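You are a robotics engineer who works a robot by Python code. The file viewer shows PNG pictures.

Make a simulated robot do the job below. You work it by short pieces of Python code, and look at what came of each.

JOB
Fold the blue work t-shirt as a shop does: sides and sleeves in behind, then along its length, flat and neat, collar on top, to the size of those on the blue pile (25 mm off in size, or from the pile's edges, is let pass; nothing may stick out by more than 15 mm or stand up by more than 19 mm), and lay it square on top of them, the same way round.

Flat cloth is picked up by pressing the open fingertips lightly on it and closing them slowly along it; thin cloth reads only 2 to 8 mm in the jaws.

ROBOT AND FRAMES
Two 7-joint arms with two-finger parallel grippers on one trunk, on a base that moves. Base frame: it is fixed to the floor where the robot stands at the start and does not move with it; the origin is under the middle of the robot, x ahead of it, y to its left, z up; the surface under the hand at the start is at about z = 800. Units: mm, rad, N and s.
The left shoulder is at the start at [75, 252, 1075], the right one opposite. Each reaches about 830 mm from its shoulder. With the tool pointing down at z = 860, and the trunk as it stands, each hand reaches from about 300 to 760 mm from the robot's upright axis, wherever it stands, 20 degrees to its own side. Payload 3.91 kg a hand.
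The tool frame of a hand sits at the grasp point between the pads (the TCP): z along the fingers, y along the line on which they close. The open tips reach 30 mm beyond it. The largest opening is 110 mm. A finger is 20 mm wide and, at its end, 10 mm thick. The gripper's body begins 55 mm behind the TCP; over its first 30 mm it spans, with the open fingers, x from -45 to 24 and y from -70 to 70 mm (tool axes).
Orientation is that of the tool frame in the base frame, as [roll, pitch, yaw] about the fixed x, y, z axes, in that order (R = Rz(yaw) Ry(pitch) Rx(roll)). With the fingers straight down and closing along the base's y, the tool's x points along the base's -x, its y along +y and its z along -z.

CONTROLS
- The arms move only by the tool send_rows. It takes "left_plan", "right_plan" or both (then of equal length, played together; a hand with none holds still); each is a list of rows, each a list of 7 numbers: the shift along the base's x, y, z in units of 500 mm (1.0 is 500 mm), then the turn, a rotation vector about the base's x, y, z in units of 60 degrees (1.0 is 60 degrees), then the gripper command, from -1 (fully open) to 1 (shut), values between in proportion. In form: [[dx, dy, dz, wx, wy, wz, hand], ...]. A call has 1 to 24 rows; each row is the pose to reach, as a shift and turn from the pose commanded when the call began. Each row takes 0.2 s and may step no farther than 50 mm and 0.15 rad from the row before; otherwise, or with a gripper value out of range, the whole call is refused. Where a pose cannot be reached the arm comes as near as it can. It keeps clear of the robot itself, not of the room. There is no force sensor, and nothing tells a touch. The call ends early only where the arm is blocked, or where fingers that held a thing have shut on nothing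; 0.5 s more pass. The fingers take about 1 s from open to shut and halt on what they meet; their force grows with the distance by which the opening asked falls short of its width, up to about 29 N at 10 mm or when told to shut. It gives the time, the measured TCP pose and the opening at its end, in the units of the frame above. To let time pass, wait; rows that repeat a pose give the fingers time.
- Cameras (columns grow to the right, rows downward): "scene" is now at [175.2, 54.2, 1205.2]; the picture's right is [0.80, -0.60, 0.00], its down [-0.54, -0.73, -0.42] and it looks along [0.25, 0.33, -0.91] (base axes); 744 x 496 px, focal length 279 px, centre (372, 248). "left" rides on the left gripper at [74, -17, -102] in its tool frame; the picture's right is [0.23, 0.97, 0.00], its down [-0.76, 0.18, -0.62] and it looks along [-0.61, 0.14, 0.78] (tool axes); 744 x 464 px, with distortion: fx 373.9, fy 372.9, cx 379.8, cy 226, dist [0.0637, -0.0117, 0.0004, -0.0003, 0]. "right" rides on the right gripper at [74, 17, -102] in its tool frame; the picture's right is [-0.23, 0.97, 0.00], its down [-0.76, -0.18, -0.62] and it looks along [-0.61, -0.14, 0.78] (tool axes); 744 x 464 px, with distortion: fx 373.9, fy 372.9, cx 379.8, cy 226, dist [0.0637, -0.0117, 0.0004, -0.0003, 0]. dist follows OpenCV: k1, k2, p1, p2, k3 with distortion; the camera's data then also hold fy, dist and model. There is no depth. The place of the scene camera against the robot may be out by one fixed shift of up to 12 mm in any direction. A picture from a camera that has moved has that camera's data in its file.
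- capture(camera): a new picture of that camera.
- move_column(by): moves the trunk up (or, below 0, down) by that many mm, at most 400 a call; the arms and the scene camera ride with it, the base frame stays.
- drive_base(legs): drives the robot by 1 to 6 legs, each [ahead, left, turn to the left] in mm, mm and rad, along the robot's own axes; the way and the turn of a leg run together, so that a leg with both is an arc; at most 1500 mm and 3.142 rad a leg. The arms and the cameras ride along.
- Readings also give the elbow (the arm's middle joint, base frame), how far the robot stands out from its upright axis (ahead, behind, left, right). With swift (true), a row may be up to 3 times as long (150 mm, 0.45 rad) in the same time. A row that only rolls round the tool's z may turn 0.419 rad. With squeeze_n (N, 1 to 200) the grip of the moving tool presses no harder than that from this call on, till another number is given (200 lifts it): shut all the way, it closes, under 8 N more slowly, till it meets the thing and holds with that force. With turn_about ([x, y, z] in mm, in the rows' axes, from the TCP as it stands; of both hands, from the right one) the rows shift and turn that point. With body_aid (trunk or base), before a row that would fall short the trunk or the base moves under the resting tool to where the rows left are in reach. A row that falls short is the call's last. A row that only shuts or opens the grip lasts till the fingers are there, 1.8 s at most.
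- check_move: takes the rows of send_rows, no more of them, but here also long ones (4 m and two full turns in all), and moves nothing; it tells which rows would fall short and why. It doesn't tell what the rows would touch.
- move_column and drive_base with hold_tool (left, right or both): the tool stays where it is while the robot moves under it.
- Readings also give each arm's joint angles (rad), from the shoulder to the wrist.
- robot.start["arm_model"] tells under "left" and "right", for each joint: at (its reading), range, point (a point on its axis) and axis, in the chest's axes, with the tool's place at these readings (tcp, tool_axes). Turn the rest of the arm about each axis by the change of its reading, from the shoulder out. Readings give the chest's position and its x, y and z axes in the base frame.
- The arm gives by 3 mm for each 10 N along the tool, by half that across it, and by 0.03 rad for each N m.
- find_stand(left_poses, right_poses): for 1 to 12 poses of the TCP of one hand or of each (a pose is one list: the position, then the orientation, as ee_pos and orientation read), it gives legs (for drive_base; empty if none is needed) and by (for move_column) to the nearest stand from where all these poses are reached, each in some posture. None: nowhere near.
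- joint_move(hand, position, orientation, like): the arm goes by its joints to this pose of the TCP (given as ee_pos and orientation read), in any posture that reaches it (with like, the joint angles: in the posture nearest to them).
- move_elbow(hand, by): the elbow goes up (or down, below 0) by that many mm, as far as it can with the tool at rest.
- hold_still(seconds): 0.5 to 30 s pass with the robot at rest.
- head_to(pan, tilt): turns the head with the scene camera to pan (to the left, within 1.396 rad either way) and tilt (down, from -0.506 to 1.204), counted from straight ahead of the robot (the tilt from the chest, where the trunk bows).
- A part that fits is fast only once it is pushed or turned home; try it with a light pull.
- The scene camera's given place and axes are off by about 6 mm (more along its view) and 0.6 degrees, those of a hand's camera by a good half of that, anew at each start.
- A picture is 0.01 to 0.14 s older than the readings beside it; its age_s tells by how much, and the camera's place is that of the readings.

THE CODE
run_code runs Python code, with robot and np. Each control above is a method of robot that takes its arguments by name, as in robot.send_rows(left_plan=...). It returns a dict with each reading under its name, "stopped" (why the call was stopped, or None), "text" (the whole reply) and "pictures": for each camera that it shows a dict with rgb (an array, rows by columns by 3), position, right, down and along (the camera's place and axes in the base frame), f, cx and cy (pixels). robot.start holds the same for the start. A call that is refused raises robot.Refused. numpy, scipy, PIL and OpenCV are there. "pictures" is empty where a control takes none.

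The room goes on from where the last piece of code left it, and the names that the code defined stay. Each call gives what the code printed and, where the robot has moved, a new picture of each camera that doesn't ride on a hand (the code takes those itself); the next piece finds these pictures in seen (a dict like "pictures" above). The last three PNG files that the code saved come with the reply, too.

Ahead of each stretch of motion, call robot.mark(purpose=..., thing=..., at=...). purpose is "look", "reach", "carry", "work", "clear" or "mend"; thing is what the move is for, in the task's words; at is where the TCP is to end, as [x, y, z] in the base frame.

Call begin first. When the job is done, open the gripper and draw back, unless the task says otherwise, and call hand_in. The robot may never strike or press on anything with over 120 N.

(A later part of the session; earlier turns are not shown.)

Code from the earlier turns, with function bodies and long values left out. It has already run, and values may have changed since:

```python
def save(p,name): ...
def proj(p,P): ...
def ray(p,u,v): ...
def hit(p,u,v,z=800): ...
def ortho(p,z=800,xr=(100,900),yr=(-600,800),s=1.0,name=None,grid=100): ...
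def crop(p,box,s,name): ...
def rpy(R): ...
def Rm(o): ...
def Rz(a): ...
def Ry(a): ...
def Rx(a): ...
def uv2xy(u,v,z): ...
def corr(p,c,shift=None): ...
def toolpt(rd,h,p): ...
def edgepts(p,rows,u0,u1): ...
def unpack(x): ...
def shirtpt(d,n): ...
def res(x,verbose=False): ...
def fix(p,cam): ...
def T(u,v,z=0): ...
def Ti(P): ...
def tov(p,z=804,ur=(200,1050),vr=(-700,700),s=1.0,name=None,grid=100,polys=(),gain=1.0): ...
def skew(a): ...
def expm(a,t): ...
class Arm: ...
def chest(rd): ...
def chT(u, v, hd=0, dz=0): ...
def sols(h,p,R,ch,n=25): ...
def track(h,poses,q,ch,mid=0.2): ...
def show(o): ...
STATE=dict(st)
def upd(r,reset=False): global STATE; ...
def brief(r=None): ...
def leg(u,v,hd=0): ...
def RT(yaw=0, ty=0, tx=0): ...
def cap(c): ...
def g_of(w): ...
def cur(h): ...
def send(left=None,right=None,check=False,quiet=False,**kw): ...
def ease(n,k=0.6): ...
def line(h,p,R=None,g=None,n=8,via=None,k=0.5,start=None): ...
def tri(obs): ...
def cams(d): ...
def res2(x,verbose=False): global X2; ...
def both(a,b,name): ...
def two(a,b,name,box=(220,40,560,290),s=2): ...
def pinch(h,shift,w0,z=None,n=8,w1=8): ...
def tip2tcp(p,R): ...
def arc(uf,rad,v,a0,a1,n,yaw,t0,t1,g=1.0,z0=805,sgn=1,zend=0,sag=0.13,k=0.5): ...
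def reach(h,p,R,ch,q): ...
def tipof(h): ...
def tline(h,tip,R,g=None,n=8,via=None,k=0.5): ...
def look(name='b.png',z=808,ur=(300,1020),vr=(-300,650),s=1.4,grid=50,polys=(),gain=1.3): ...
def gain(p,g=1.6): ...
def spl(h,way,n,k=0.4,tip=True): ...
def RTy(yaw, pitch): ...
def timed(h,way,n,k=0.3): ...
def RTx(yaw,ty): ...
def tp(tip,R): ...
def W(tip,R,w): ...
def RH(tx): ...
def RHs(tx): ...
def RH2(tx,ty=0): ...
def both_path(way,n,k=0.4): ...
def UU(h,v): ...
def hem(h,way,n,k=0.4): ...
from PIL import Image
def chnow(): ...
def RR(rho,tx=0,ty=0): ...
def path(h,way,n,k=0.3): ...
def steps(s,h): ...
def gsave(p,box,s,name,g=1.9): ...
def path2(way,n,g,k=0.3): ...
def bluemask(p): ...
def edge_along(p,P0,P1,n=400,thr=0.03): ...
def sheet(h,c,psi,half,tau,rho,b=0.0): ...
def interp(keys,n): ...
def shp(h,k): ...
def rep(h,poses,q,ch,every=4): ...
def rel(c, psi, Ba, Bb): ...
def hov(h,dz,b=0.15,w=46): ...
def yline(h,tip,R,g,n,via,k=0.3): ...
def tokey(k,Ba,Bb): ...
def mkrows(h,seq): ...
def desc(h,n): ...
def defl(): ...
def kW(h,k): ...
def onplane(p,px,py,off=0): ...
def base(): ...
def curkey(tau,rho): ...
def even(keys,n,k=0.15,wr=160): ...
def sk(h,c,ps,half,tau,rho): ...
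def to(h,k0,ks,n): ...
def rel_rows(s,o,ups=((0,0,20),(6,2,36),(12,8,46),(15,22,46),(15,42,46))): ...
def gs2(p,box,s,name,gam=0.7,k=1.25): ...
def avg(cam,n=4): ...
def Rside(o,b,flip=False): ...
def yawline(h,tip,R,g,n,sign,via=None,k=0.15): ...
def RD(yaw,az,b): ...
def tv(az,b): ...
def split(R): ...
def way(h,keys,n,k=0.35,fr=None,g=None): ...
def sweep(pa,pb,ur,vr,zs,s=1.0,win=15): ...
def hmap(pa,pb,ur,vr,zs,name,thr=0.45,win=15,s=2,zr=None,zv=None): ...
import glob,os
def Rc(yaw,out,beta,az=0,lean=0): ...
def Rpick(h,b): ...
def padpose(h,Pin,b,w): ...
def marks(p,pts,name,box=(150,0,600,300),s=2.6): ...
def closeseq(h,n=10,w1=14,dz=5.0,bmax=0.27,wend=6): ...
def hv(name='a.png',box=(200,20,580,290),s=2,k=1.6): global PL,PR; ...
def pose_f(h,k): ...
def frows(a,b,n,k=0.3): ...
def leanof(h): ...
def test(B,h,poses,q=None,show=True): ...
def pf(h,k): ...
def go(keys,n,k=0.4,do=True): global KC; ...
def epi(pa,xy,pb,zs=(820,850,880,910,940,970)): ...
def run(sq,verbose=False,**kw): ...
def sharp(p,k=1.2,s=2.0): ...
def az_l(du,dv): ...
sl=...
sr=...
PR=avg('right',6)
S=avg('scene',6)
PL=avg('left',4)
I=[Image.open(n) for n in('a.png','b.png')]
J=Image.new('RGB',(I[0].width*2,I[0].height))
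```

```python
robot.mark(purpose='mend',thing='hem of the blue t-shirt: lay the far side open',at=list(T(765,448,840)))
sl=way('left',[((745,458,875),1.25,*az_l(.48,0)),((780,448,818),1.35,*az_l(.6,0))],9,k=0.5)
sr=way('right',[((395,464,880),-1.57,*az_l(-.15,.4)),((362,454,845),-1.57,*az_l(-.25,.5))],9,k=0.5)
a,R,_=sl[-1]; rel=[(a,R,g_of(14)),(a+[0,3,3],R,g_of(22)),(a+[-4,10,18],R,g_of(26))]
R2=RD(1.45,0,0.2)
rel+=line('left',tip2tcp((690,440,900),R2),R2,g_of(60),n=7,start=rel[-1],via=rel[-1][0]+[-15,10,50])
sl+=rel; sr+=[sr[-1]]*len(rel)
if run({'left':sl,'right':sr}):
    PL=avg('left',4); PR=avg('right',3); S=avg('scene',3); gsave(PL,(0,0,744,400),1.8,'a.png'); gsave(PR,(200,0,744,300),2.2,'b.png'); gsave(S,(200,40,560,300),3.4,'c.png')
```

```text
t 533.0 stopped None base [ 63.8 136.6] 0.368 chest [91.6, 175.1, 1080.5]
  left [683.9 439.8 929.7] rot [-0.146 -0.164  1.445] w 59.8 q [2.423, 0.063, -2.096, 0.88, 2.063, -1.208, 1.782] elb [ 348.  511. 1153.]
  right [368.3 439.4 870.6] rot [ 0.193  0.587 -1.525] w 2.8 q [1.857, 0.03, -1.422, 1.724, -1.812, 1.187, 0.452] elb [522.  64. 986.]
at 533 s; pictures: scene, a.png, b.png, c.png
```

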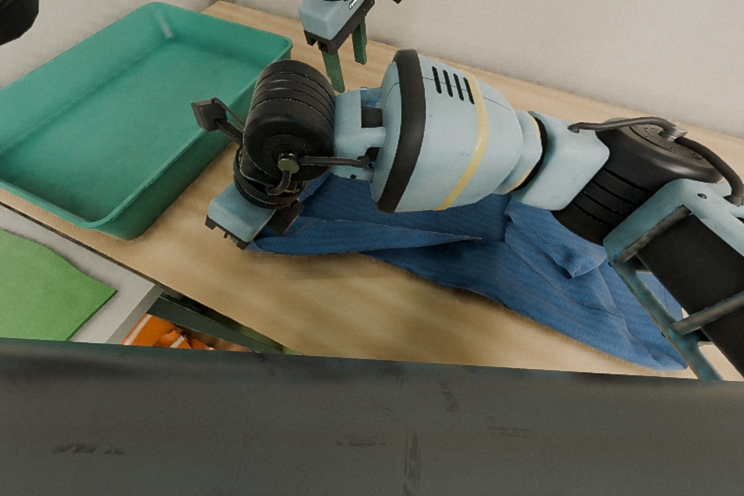

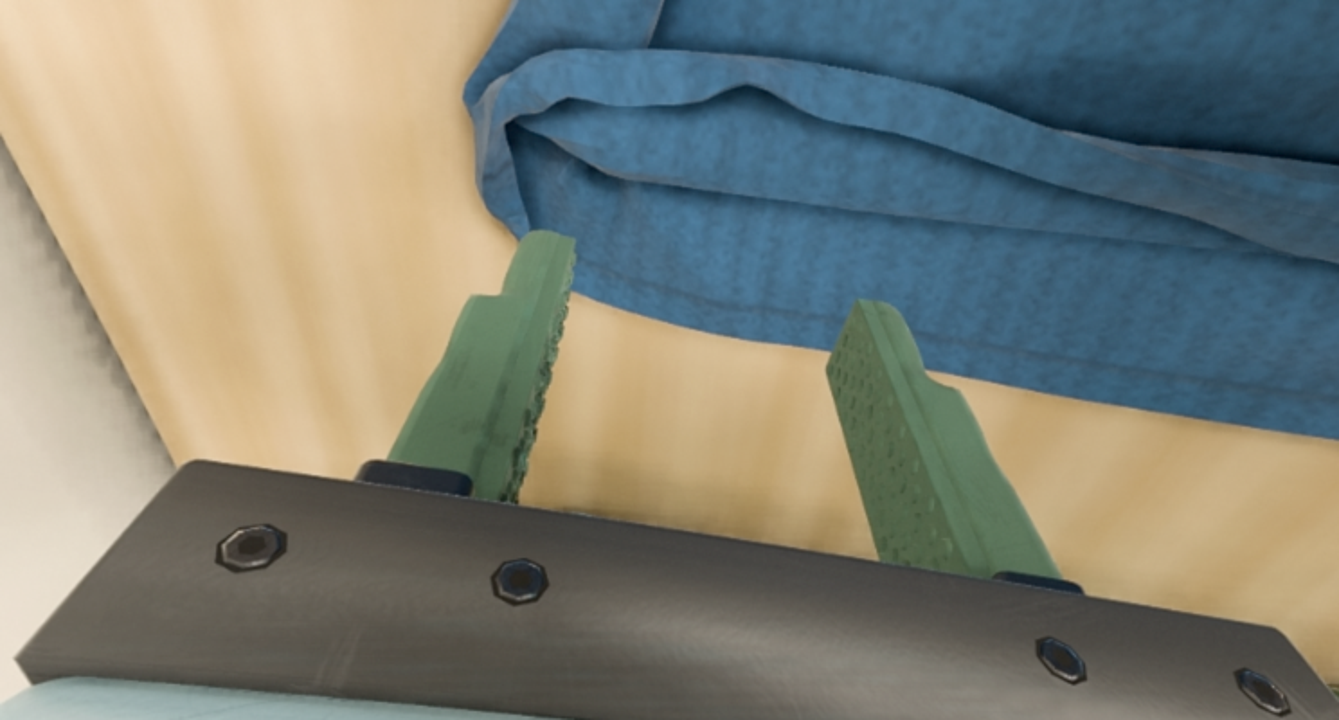

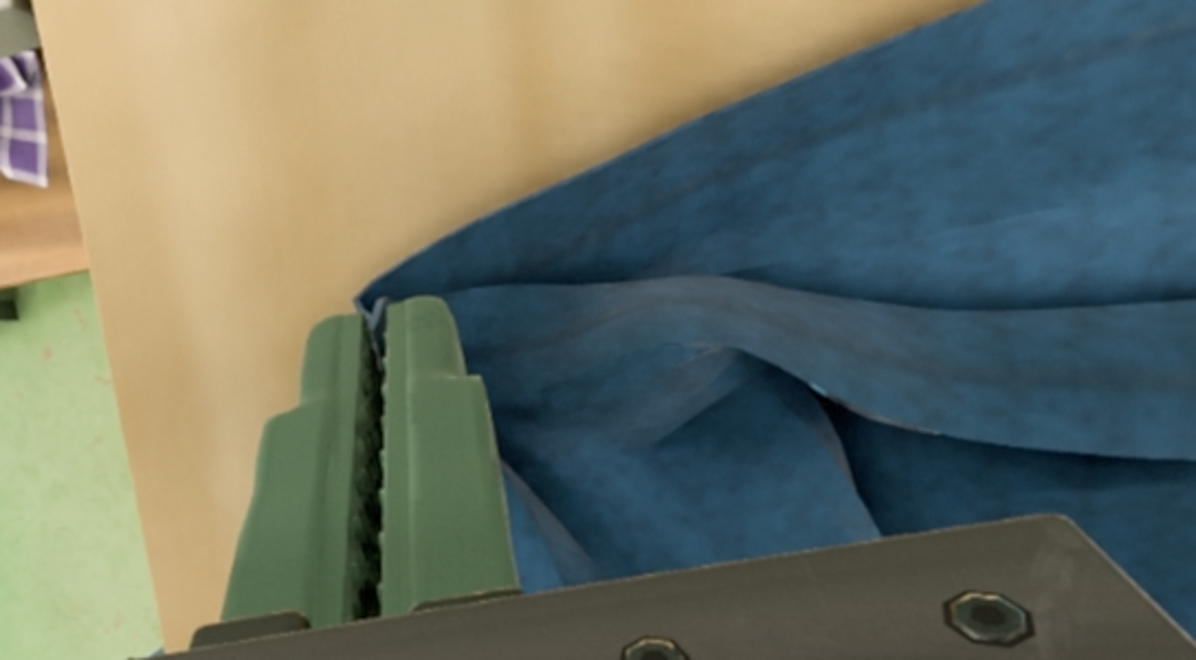

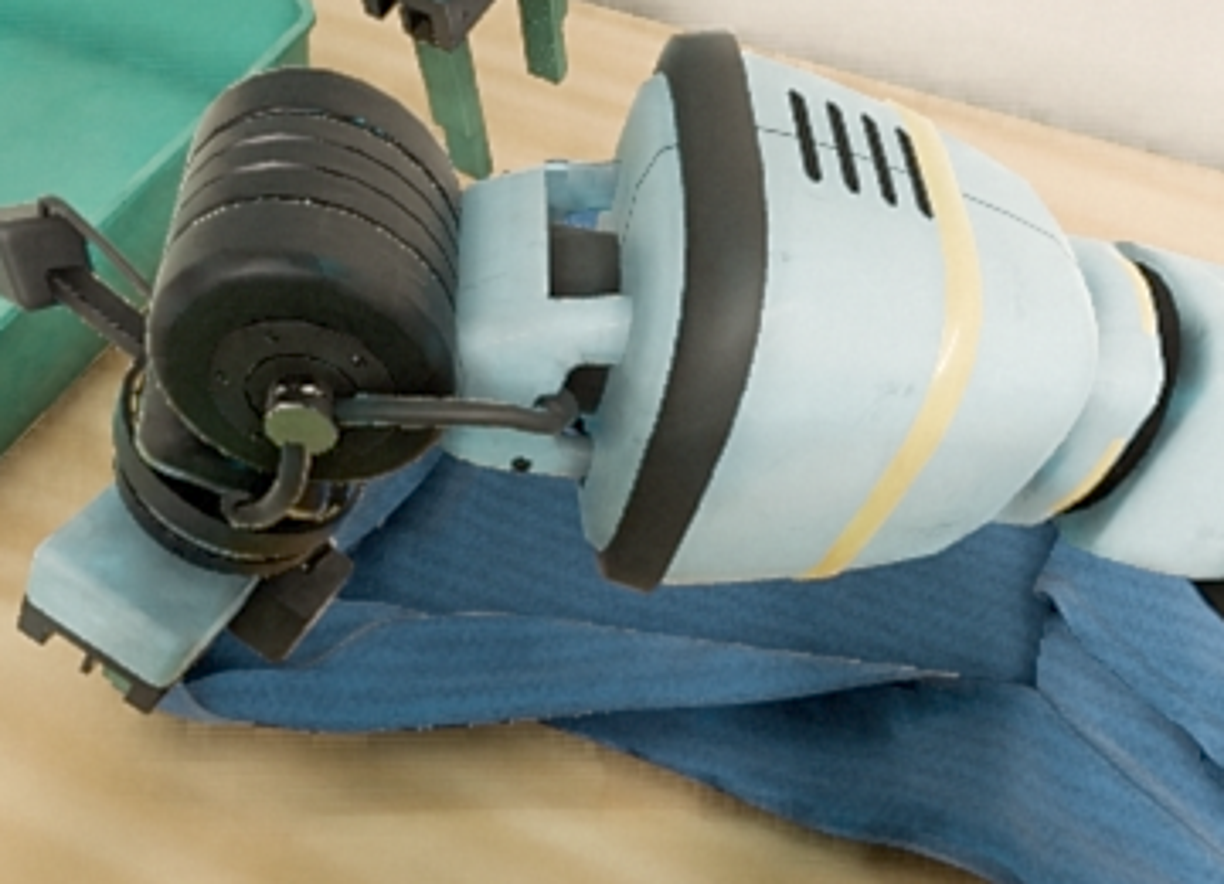

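```python
PL=avg('left',6); PR=avg('right',4)
tov(PL,z=812,ur=(480,800),vr=(360,530),s=3.6,name='a.png',grid=20,gain=1.8); tov(PR,z=812,ur=(320,640),vr=(360,530),s=3.6,name='b.png',grid=20,gain=2.2)
I=[Image.open(n) for n in('a.png','b.png')]; J=Image.new('RGB',(I[0].width*2,I[0].height)); J.paste(I[0],(0,0)); J.paste(I[1],(I[0].width,0)); J.save('b.png'); os.remove('a.png')
print(Ti(PL['position']).round(0),Ti(PR['position']).round(0))
```

```text
[ 674.  366. 1029.] [414. 458. 985.]
at 533 s; pictures: b.png
```

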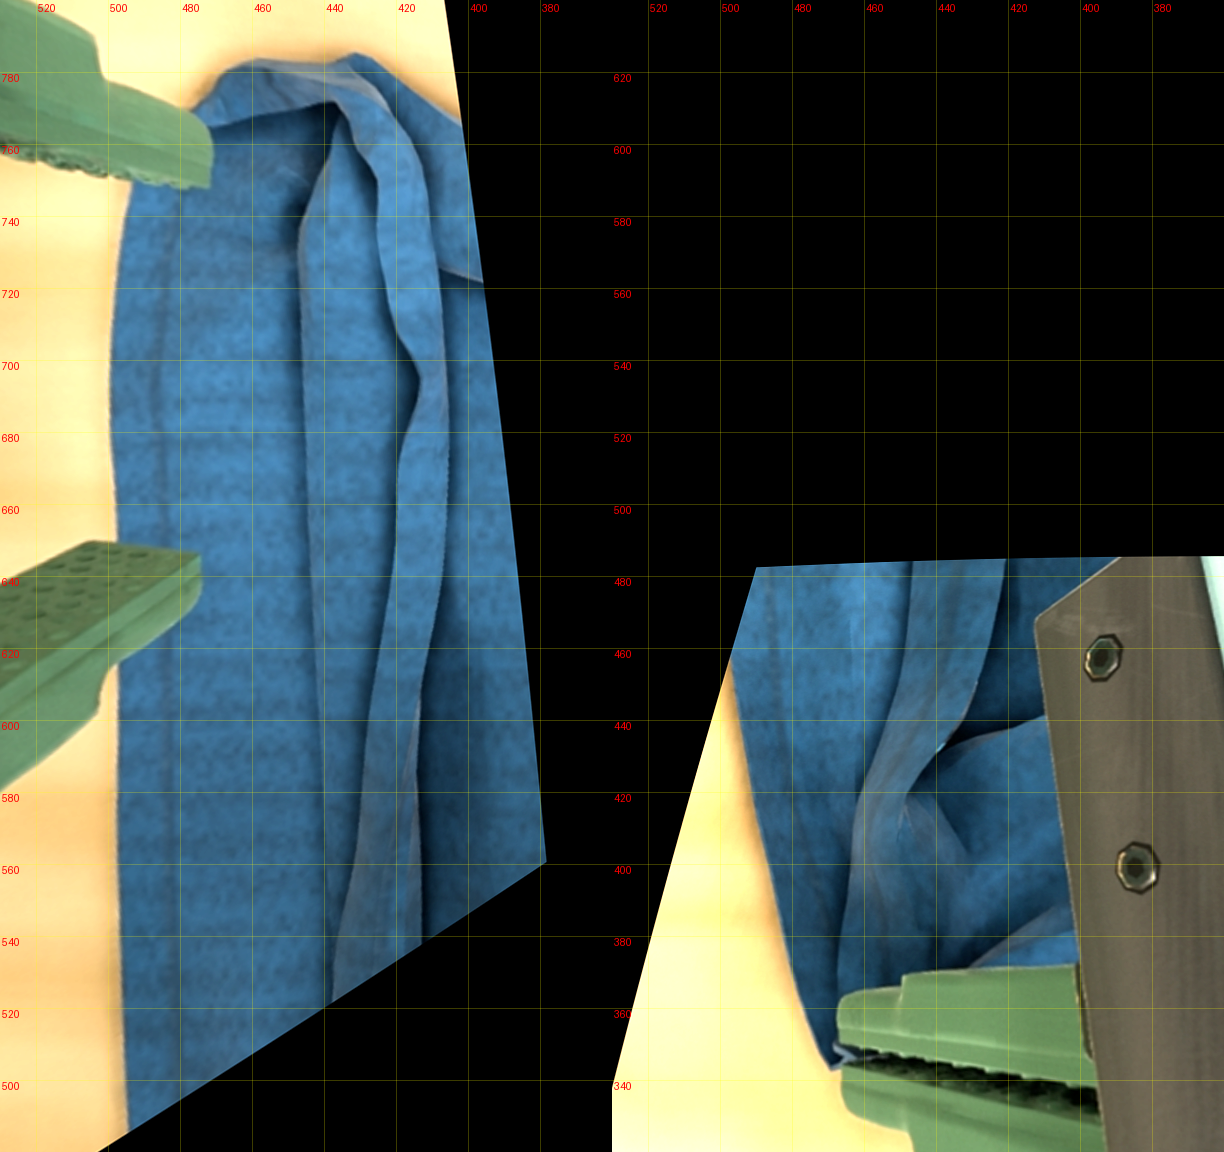

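```python
Rs=RD(1.57,0,0.0)
robot.mark(purpose='mend',thing='back ply of the hem: stroke the pleat out',at=list(T(655,488,842)))
s=spl('left',[((660,392,850),Rs,g_of(86)),((655,388,818),Rs,g_of(86))],8,k=0.3)
s+=[W((655,v,z),Rs,86) for v,z in((393,812.5),(403,812),(415,812),(428,812),(441,812),(454,811.5),(467,811.5),(479,811.5),(489,811.5),(496,814),(498,826),(492,848),(480,872),(470,888))]
if run({'left':s},quiet=True):
    PL=avg('left',4); PR=avg('right',3); gsave(PL,(0,0,744,400),1.8,'a.png'); gsave(PR,(200,0,744,300),2.2,'b.png')
```

```text
at 538 s; pictures: scene, a.png, b.png
```

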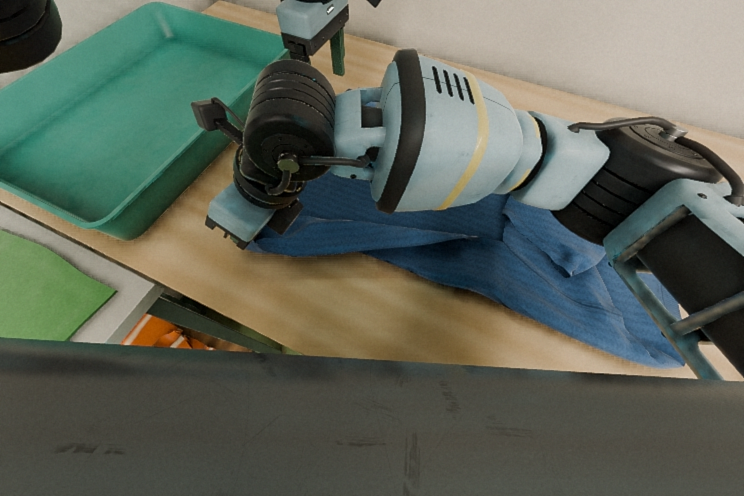

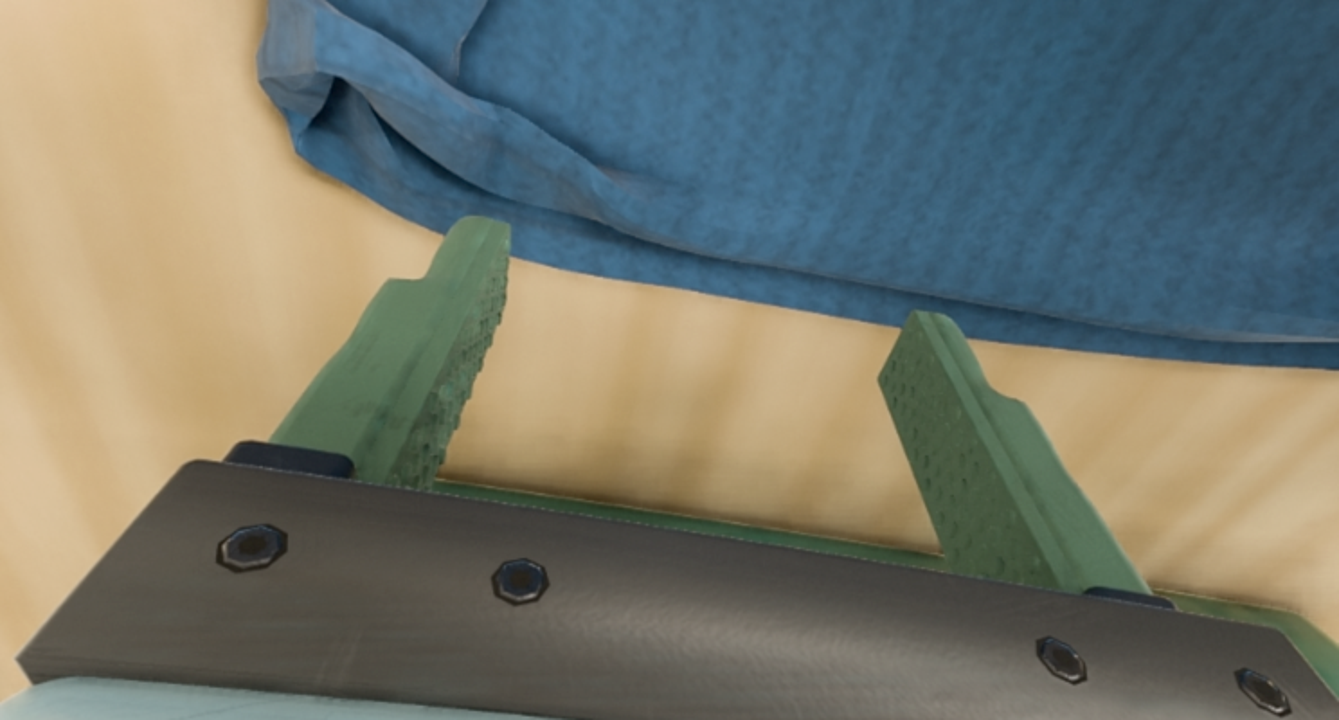

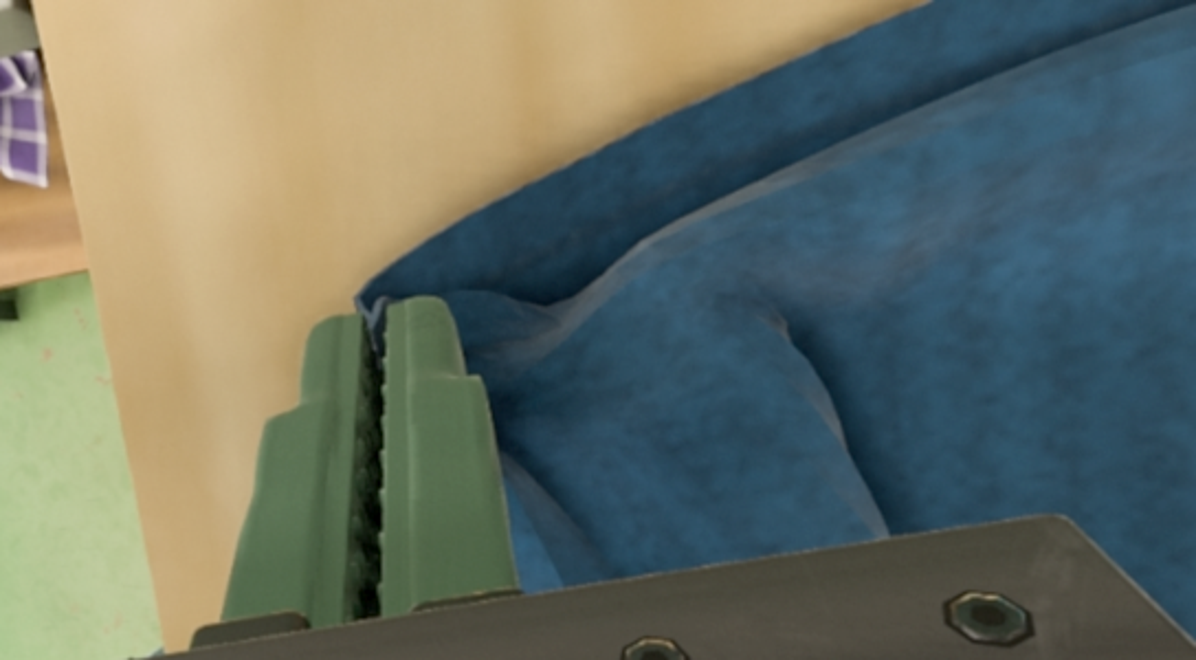

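```python
PL=avg('left',6)
tov(PL,z=812,ur=(520,820),vr=(380,540),s=4,name='a.png',grid=20,gain=1.8); gs2(sharp(PL,0.8),(120,0,380,170),4.6,'b.png'); PL16=PL; brief()
```

```text
t 537.8 stopped None base [ 63.8 136.6] 0.368 chest [91.6, 175.1, 1080.4]
  left [654.8 470.3 918.3] rot [-0.001  0.002  1.568] w 85.8 q [2.374, 0.072, -2.079, 0.773, 2.1, -1.426, 1.796] elb [ 350.  514. 1138.]
  right [368.4 439.5 870.7] rot [ 0.193  0.587 -1.525] w 2.8 q [1.857, 0.03, -1.422, 1.724, -1.812, 1.187, 0.452] elb [522.  64. 986.]
at 538 s; pictures: a.png, b.png
```

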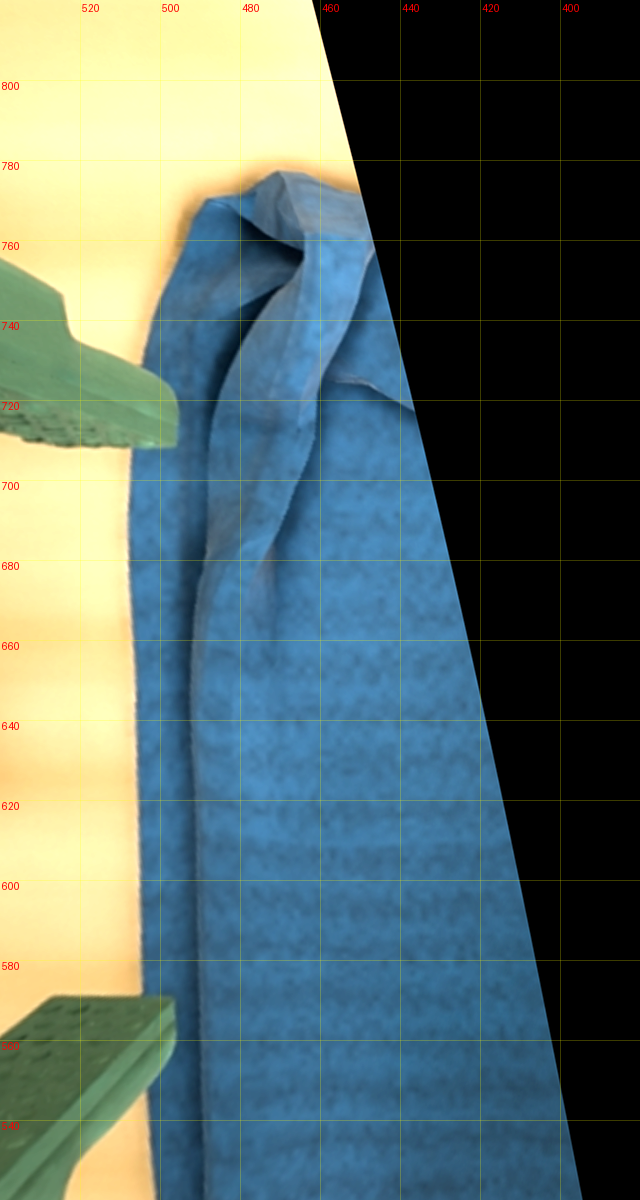

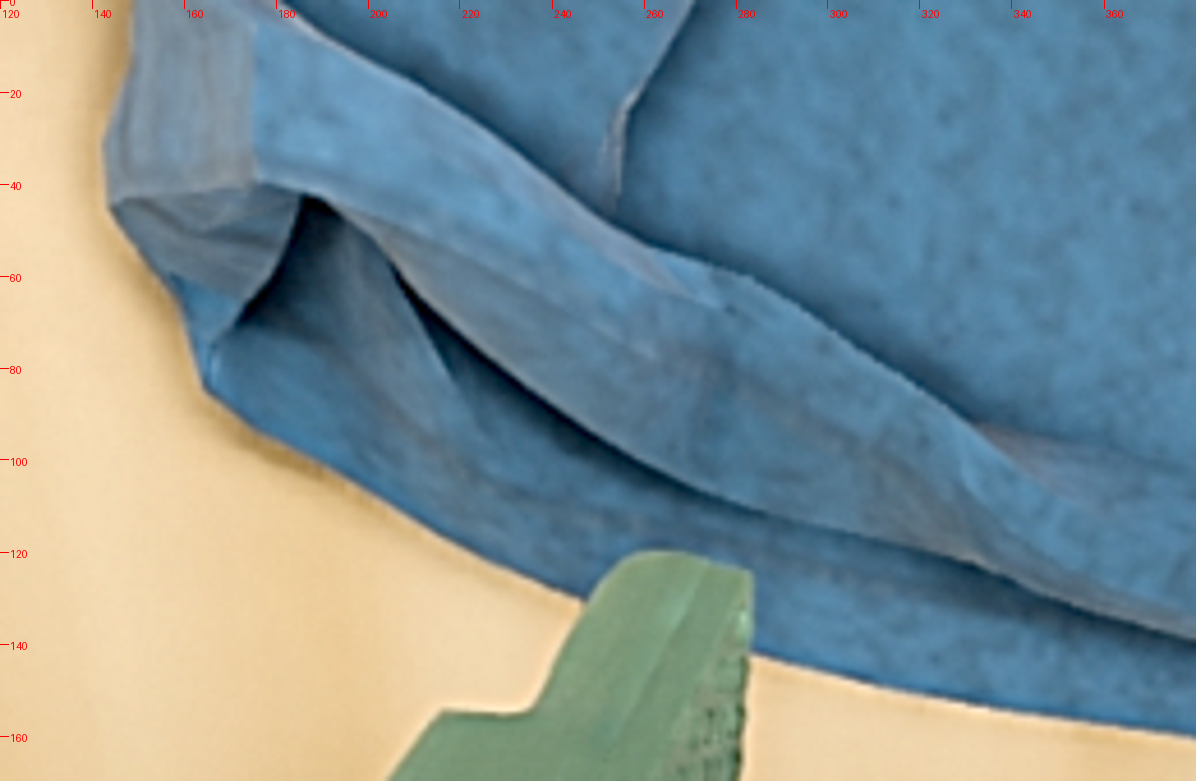

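```python
robot.mark(purpose='reach',thing='far side seam at the hem of the blue t-shirt',at=list(T(752,468,840)))
Rf=RD(1.57,0,0.42)
s=tline('left',(762,468,852),Rf,g_of(34),n=7,k=0.6,via=(730,468,890))
if run({'left':s}):
    PL=avg('left',5); gs2(sharp(PL,0.8),(200,0,560,260),3.6,'a.png')
    for xy in[(143,44),(164,84),(186,42),(175,40)]:
        print(xy,[(z,Ti(hit(PL16,*xy,z))[:2].round(0).tolist(),proj(PL,hit(PL16,*xy,z)).round(0).tolist()) for z in (805,815,825,835)])
```

```text
t 539.7 stopped None base [ 63.8 136.6] 0.368 chest [91.6, 175.1, 1080.7]
  left [750.  467.7 879.7] rot [-0.328 -0.328  1.546] w 33.9 q [2.234, -0.033, -2.098, 0.55, 2.021, -0.988, 1.733] elb [ 367.  484. 1091.]
  right [368.4 439.5 870.8] rot [ 0.195  0.587 -1.525] w 2.8 q [1.857, 0.03, -1.422, 1.724, -1.812, 1.187, 0.452] elb [522.  64. 986.]
(143, 44) [(805, [781.0, 473.0], [387.0, 129.0]), (815, [776.0, 469.0], [390.0, 133.0]), (825, [771.0, 466.0], [393.0, 136.0]), (835, [766.0, 462.0], [398.0, 141.0])]
(164, 84) [(805, [774.0, 491.0], [391.0, 166.0]), (815, [769.0, 487.0], [394.0, 170.0]), (825, [764.0, 482.0], [397.0, 174.0]), (835, [759.0, 478.0], [401.0, 178.0])]
(186, 42) [(805, [760.0, 467.0], [428.0, 133.0]), (815, [756.0, 463.0], [432.0, 137.0]), (825, [752.0, 460.0], [436.0, 141.0]), (835, [748.0, 457.0], [441.0, 145.0])]
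(175, 40) [(805, [765.0, 467.0], [418.0, 130.0]), (815, [761.0, 464.0], [422.0, 133.0]), (825, [756.0, 460.0], [426.0, 137.0]), (835, [752.0, 457.0], [431.0, 142.0])]
at 540 s; pictures: scene, a.png
```

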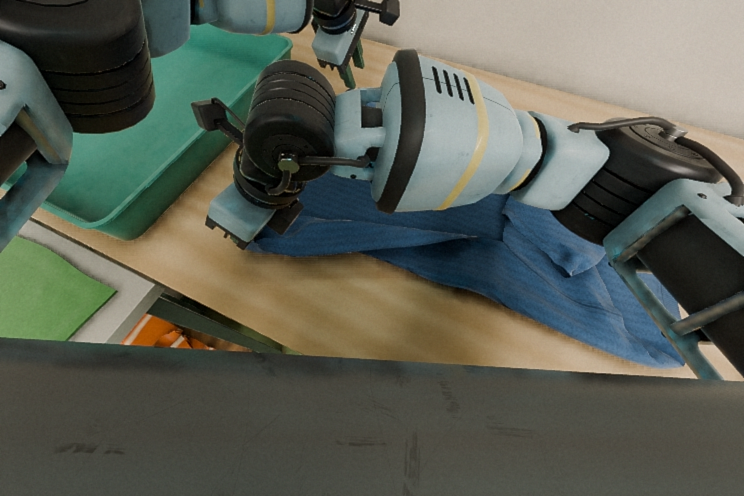

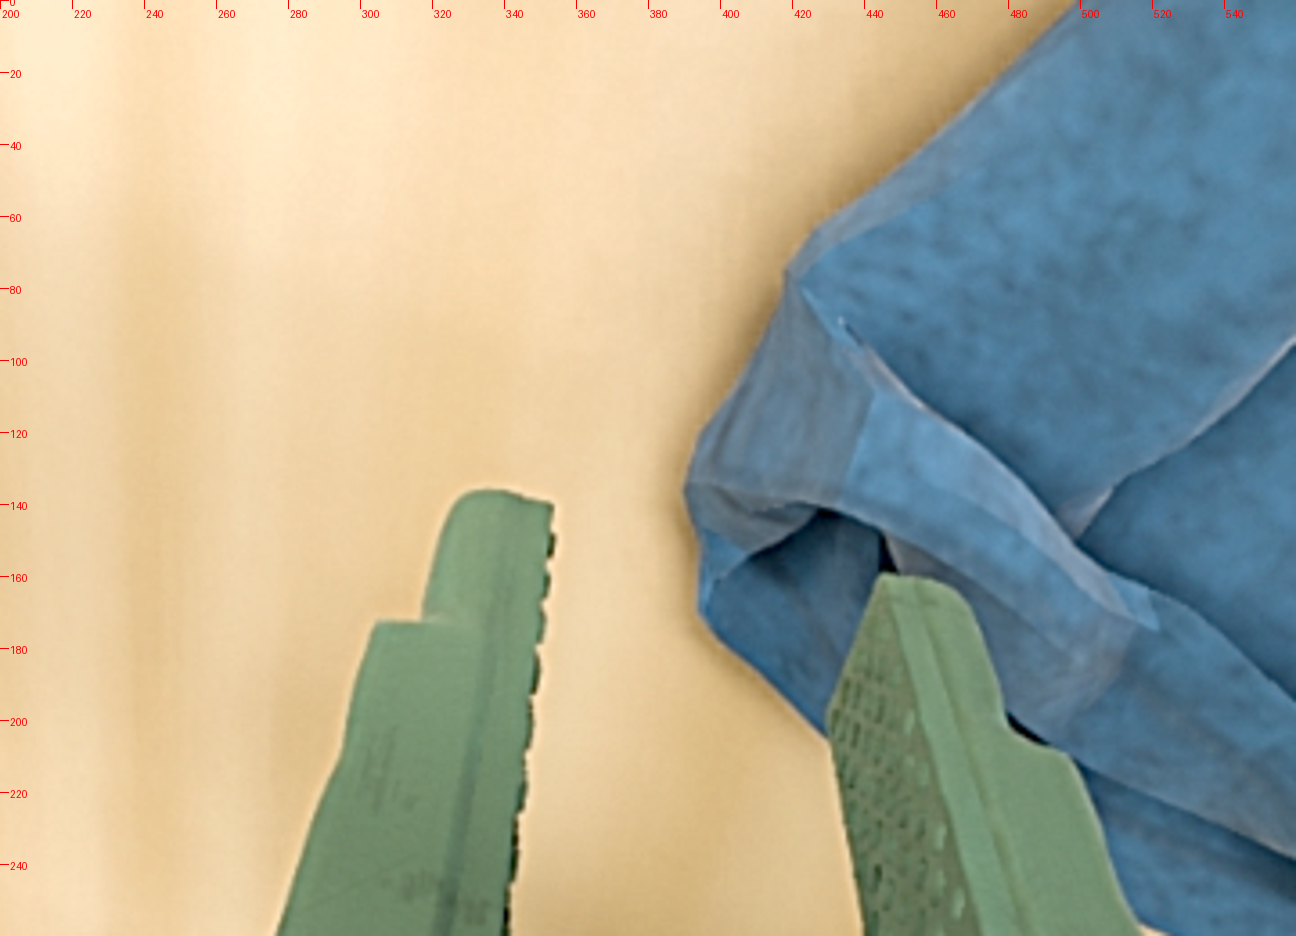

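```python
Rf=RD(0.1,0.1,0.42)
s=spl('left',[((764,464,850),RD(0.75,0.05,0.43),g_of(40)),((764,464,838),Rf,g_of(44)),((764,464,815),Rf,g_of(44))],15,k=0.4)
s+=[W((764,464,815),Rf,w) for w in(37,30,23,16)]+[W((764,464,815.5),Rf,0)]*2
if run({'left':s},quiet=True):
    print(STATE['left_grip_width']); defl(); PL=avg('left',3); gsave(PL,(100,0,650,300),2.4,'a.png')
```

```text
2.8
left defl [0.3 0.3 0.6] pads [array([764.4, 462.9, 816.1]), array([764.1, 465.7, 816.1])]
right defl [-0.5 -0.3  0.1] pads [array([360.1, 453.6, 845.4]), array([362.9, 453.7, 844.7])]
at 555 s; pictures: scene, a.png
```

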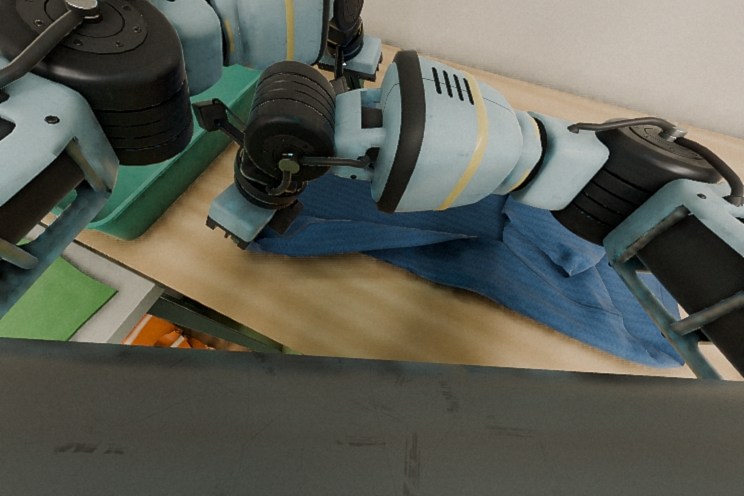

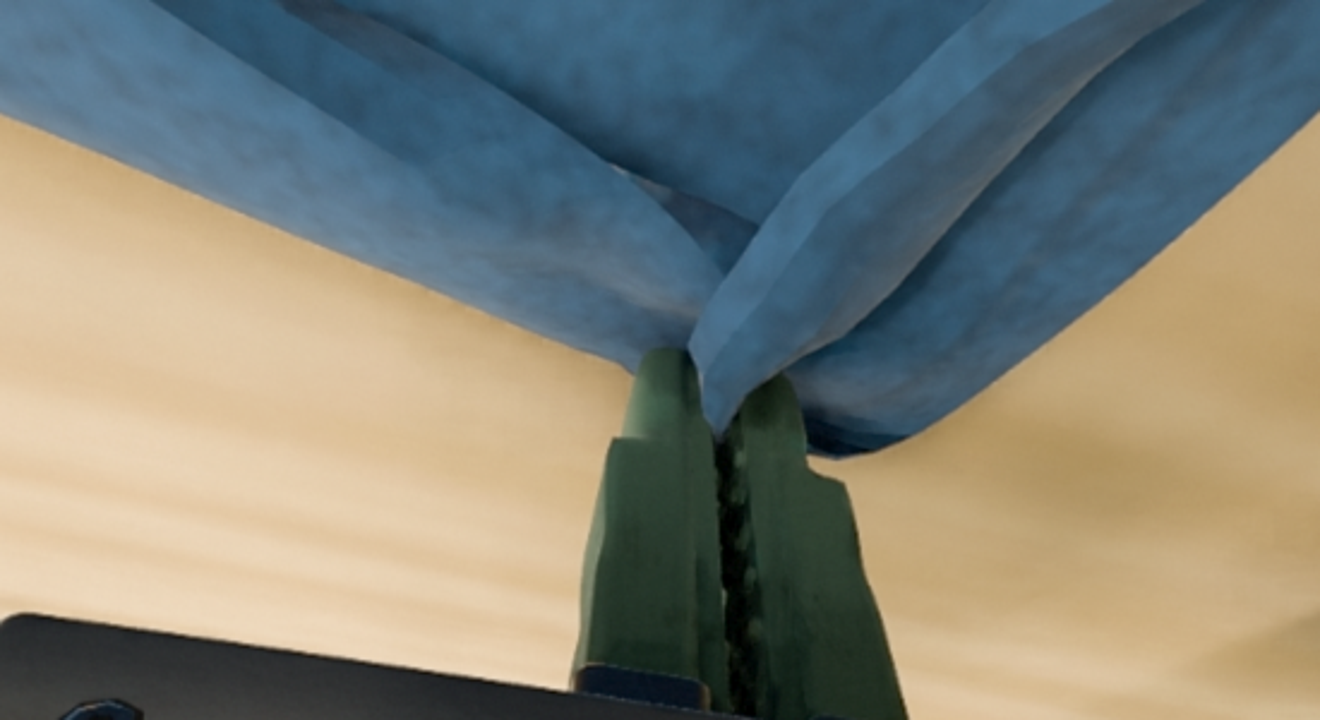

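```python
robot.mark(purpose='work',thing='near side of the blue t-shirt: fold in',at=list(T(520,487,840)))
sr=way('right',[((395,468,868),-1.57,*az_l(-.15,.42)),((433,480,885),-1.57,*az_l(0,.38)),((475,490,866),-1.57,*az_l(.1,.35)),((510,495,835),-1.57,*az_l(.15,.35)),((526,496,815),-1.57,*az_l(.15,.35))],13,k=0.4)
a,R,_=sr[-1]; sr+=[(a+[2,0,0],R,g_of(16)),(a+[8,0,3],R,g_of(28)),(a+[10,2,16],R,g_of(32))]
R2=RD(-1.2,*az_l(.1,.3)); sr+=line('right',tip2tcp((420,430,915),R2),R2,g_of(44),n=7,start=sr[-1],via=sr[-1][0]+[0,-5,55])
sl=way('left',[((742,468,845),0.1,0.1,0.38)],len(sr))
if run({'left':sl,'right':sr},quiet=True):
    robot.mark(purpose='work',thing='far side of the blue t-shirt: fold in',at=list(T(608,488,845)))
    sl=way('left',[((722,474,868),0.1,0.1,0.32),((698,480,884),0.1,0.1,0.22),((660,485,868),0.05,0,0.08),((626,487,838),0,0,0),((610,487,818),0,0,0)],12,k=0.4)
    if run({'left':sl}):
        PL=avg('left',3); PR=avg('right',3); S=avg('scene',3); gsave(PL,(0,0,744,400),1.6,'a.png'); gsave(PR,(200,0,744,330),2.2,'b.png'); gsave(S,(200,40,560,300),3.4,'c.png')
```

```text
NOT RUN {'left': array([1.917, 0.002]), 'right': array([33.16 ,  0.073])} right hand would fall short: row 3, 4, 5, 6, 7, 8, 9, 11, 12, 13, 14, 15, 16, 17, 18, 19, 20, 21, 22, 23 (row 3: the arm would meet the other arm; short by 13.0 mm and 0.035 rad; the last pose is in reach with the trunk moved by 100.0 mm; with body_aid the robot looks for a place from which the rows are in reach)
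at 555 s; pictures: scene
```

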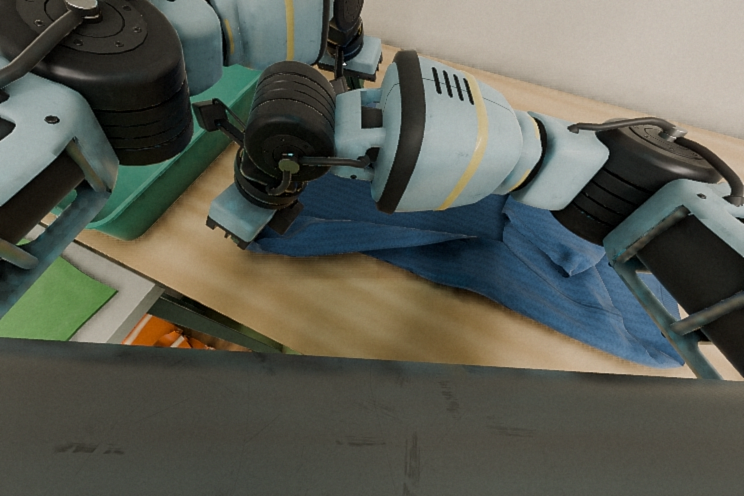

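```python
sr=way('right',[((395,468,868),-1.57,*az_l(-.15,.56)),((433,480,885),-1.57,*az_l(0,.58)),((475,490,866),-1.57,*az_l(.08,.55)),((510,496,836),-1.57,*az_l(.12,.5)),((526,498,816),-1.57,*az_l(.12,.48))],13,k=0.5)
a,R,_=sr[-1]; sr+=[(a+[2,0,0],R,g_of(16)),(a+[8,0,3],R,g_of(28)),(a+[10,0,16],R,g_of(32))]
R2=RD(-1.2,*az_l(.1,.35)); sr+=line('right',tip2tcp((440,360,910),R2),R2,g_of(44),n=8,start=sr[-1],via=sr[-1][0]+[0,-25,50])
sl=way('left',[((732,470,860),0.1,0.0,0.46)],5); sl+=[sl[-1]]*(len(sr)-5)
robot.mark(purpose='work',thing='near side of the blue t-shirt: fold in',at=list(T(520,487,840)))
if run({'left':sl,'right':sr},quiet=True):
    robot.mark(purpose='work',thing='far side of the blue t-shirt: fold in',at=list(T(608,488,845)))
    sl=way('left',[((700,480,884),0.1,0.0,0.28),((660,485,868),0.05,0,0.1),((626,487,838),0,0,0),((610,487,818),0,0,0)],11,k=0.4)
    if run({'left':sl}):
        PL=avg('left',3); PR=avg('right',3); S=avg('scene',3); gsave(PL,(0,0,744,400),1.6,'a.png'); gsave(PR,(200,0,744,330),2.2,'b.png'); gsave(S,(200,40,560,300),3.4,'c.png')
```

```text
NOT RUN {'left': array([13.23 ,  0.014]), 'right': array([33.494,  0.075])} right hand would fall short: row 7, 8, 9, 10, 11, 12, 13, 18, 19, 20, 21, 22, 23, 24 (row 7: the arm would meet the other arm; short by 18.0 mm and 0.035 rad; another posture of the arm reaches the last pose; with body_aid the robot looks for a place from which the rows are in reach)
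at 555 s; pictures: scene
```

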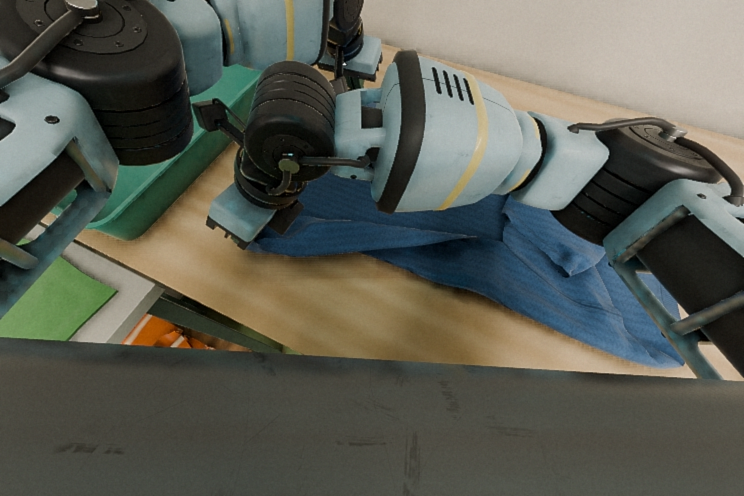

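```python
sl=way('left',[((735,470,850),0.1,0.0,0.36),((700,480,884),0.1,0.0,0.22),((660,485,868),0.1,0,0.05),((626,487,838),0.1,np.pi,0.05),((610,487,818),0.1,np.pi,0.05)],14,k=0.4)
robot.mark(purpose='work',thing='far side of the blue t-shirt: fold in',at=list(T(610,487,848)))
if run({'left':sl}):
    PL=avg('left',3); PR=avg('right',3); S=avg('scene',3); gsave(PL,(0,0,744,400),1.6,'a.png'); gsave(PR,(200,0,744,330),2.2,'b.png')
```

```text
t 558.0 stopped None base [ 63.8 136.6] 0.368 chest [91.8, 175.1, 1082.1]
  left [611.7 487.  848.7] rot [0.001 0.047 0.101] w 2.8 q [2.313, 0.223, -2.087, 1.049, 2.0, -1.312, 0.44] elb [ 332.  562. 1119.]
  right [368.7 439.4 870.5] rot [ 0.193  0.587 -1.525] w 2.8 q [1.854, 0.03, -1.426, 1.723, -1.813, 1.185, 0.45] elb [521.  63. 986.]
at 558 s; pictures: scene, a.png, b.png
```

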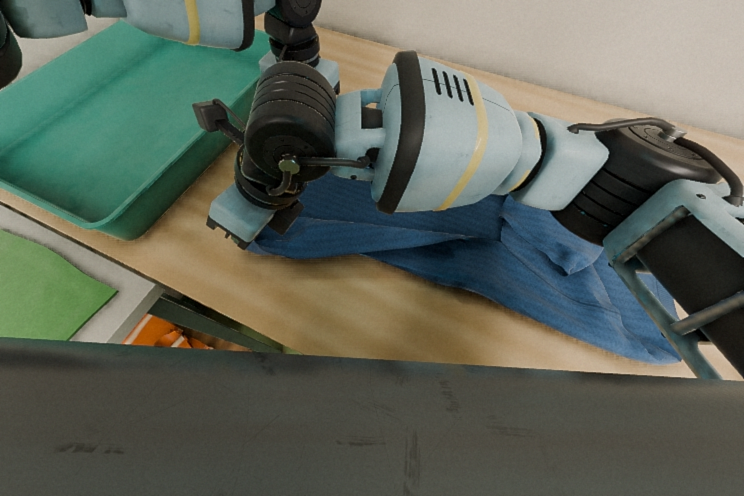

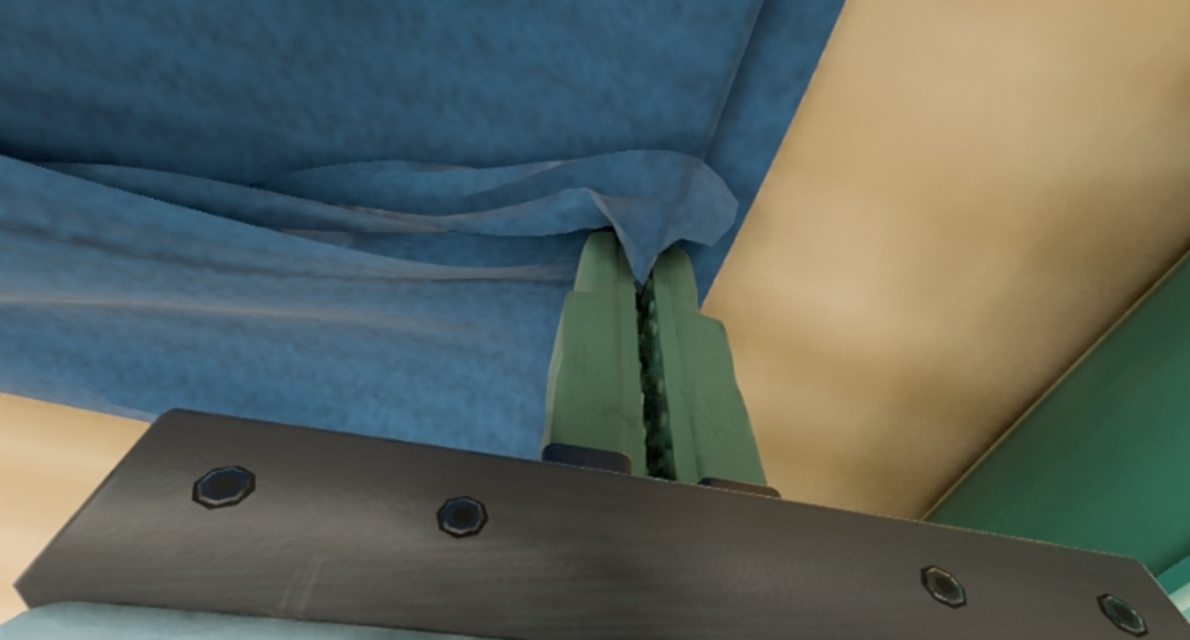

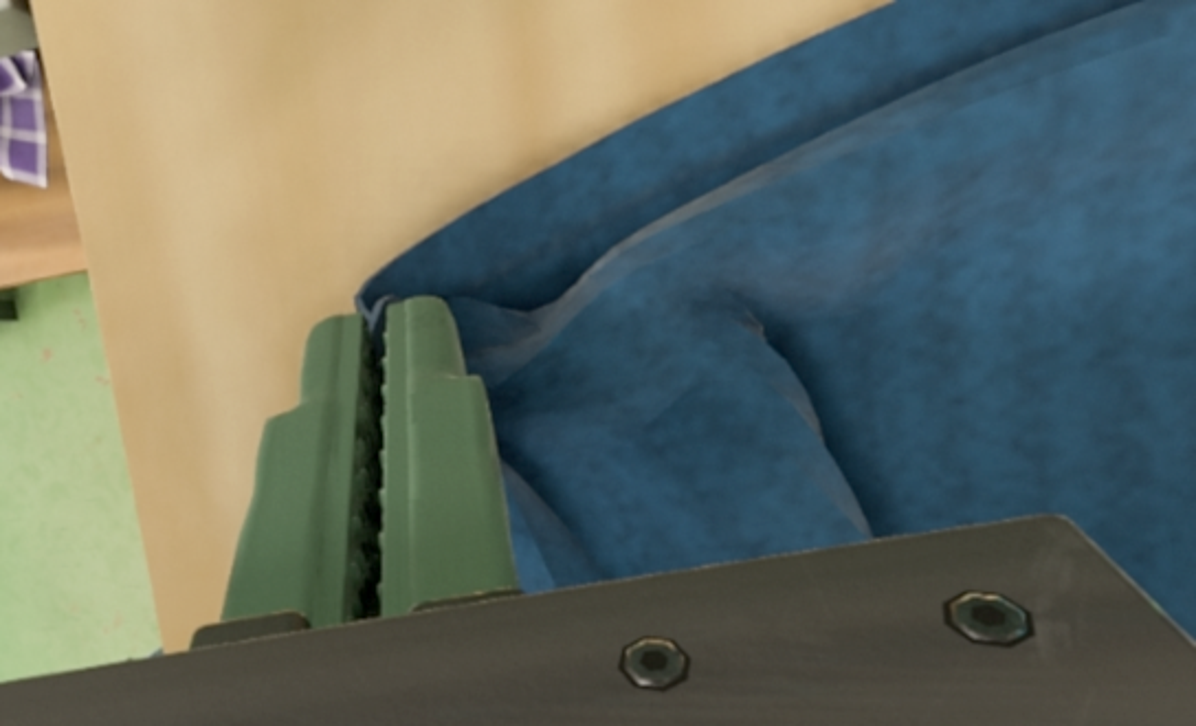

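```python
a,R,_=cur('left'); sl=[(a+[0,2,0],R,g_of(16)),(a+[0,5,3],R,g_of(26)),(a+[2,6,18],R,g_of(30))]
R2=RD(-1.1,0,0.15); sl+=line('left',tip2tcp((680,490,935),R2),R2,g_of(44),n=10,start=sl[-1],via=sl[-1][0]+[15,0,70],k=0.3)
robot.mark(purpose='clear',thing='far side of the blue t-shirt',at=list(T(675,490,965)))
if run({'left':sl},quiet=True):
    sr=way('right',[((395,470,868),-1.57,*az_l(-.15,.52)),((433,483,885),-1.57,*az_l(0,.5)),((475,494,866),-1.57,*az_l(.08,.47)),((508,500,836),-1.57,*az_l(.12,.45)),((522,502,816),-1.57,*az_l(.12,.45))],13,k=0.5)
    robot.mark(purpose='work',thing='near side of the blue t-shirt: fold in',at=list(T(520,490,842)))
    if run({'right':sr}):
        PL=avg('left',3); PR=avg('right',3); gsave(PL,(0,0,744,400),1.8,'a.png'); gsave(PR,(100,0,744,330),2,'b.png')
```

```text
t 563.9 stopped None base [ 63.8 136.6] 0.368 chest [91.8, 174.9, 1080.9]
  left [675.4 490.3 965.1] rot [ 0.085 -0.136 -1.098] w 43.0 q [2.389, 0.136, -1.913, 0.784, 1.934, -1.401, -0.871] elb [ 341.  532. 1148.]
  right [518.1 489.1 842.7] rot [ 0.447  0.26  -1.534] w 2.8 q [1.946, -0.079, -1.513, 1.265, -1.951, 1.157, 0.171] elb [ 509.   98. 1014.]
at 564 s; pictures: scene, a.png, b.png
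```

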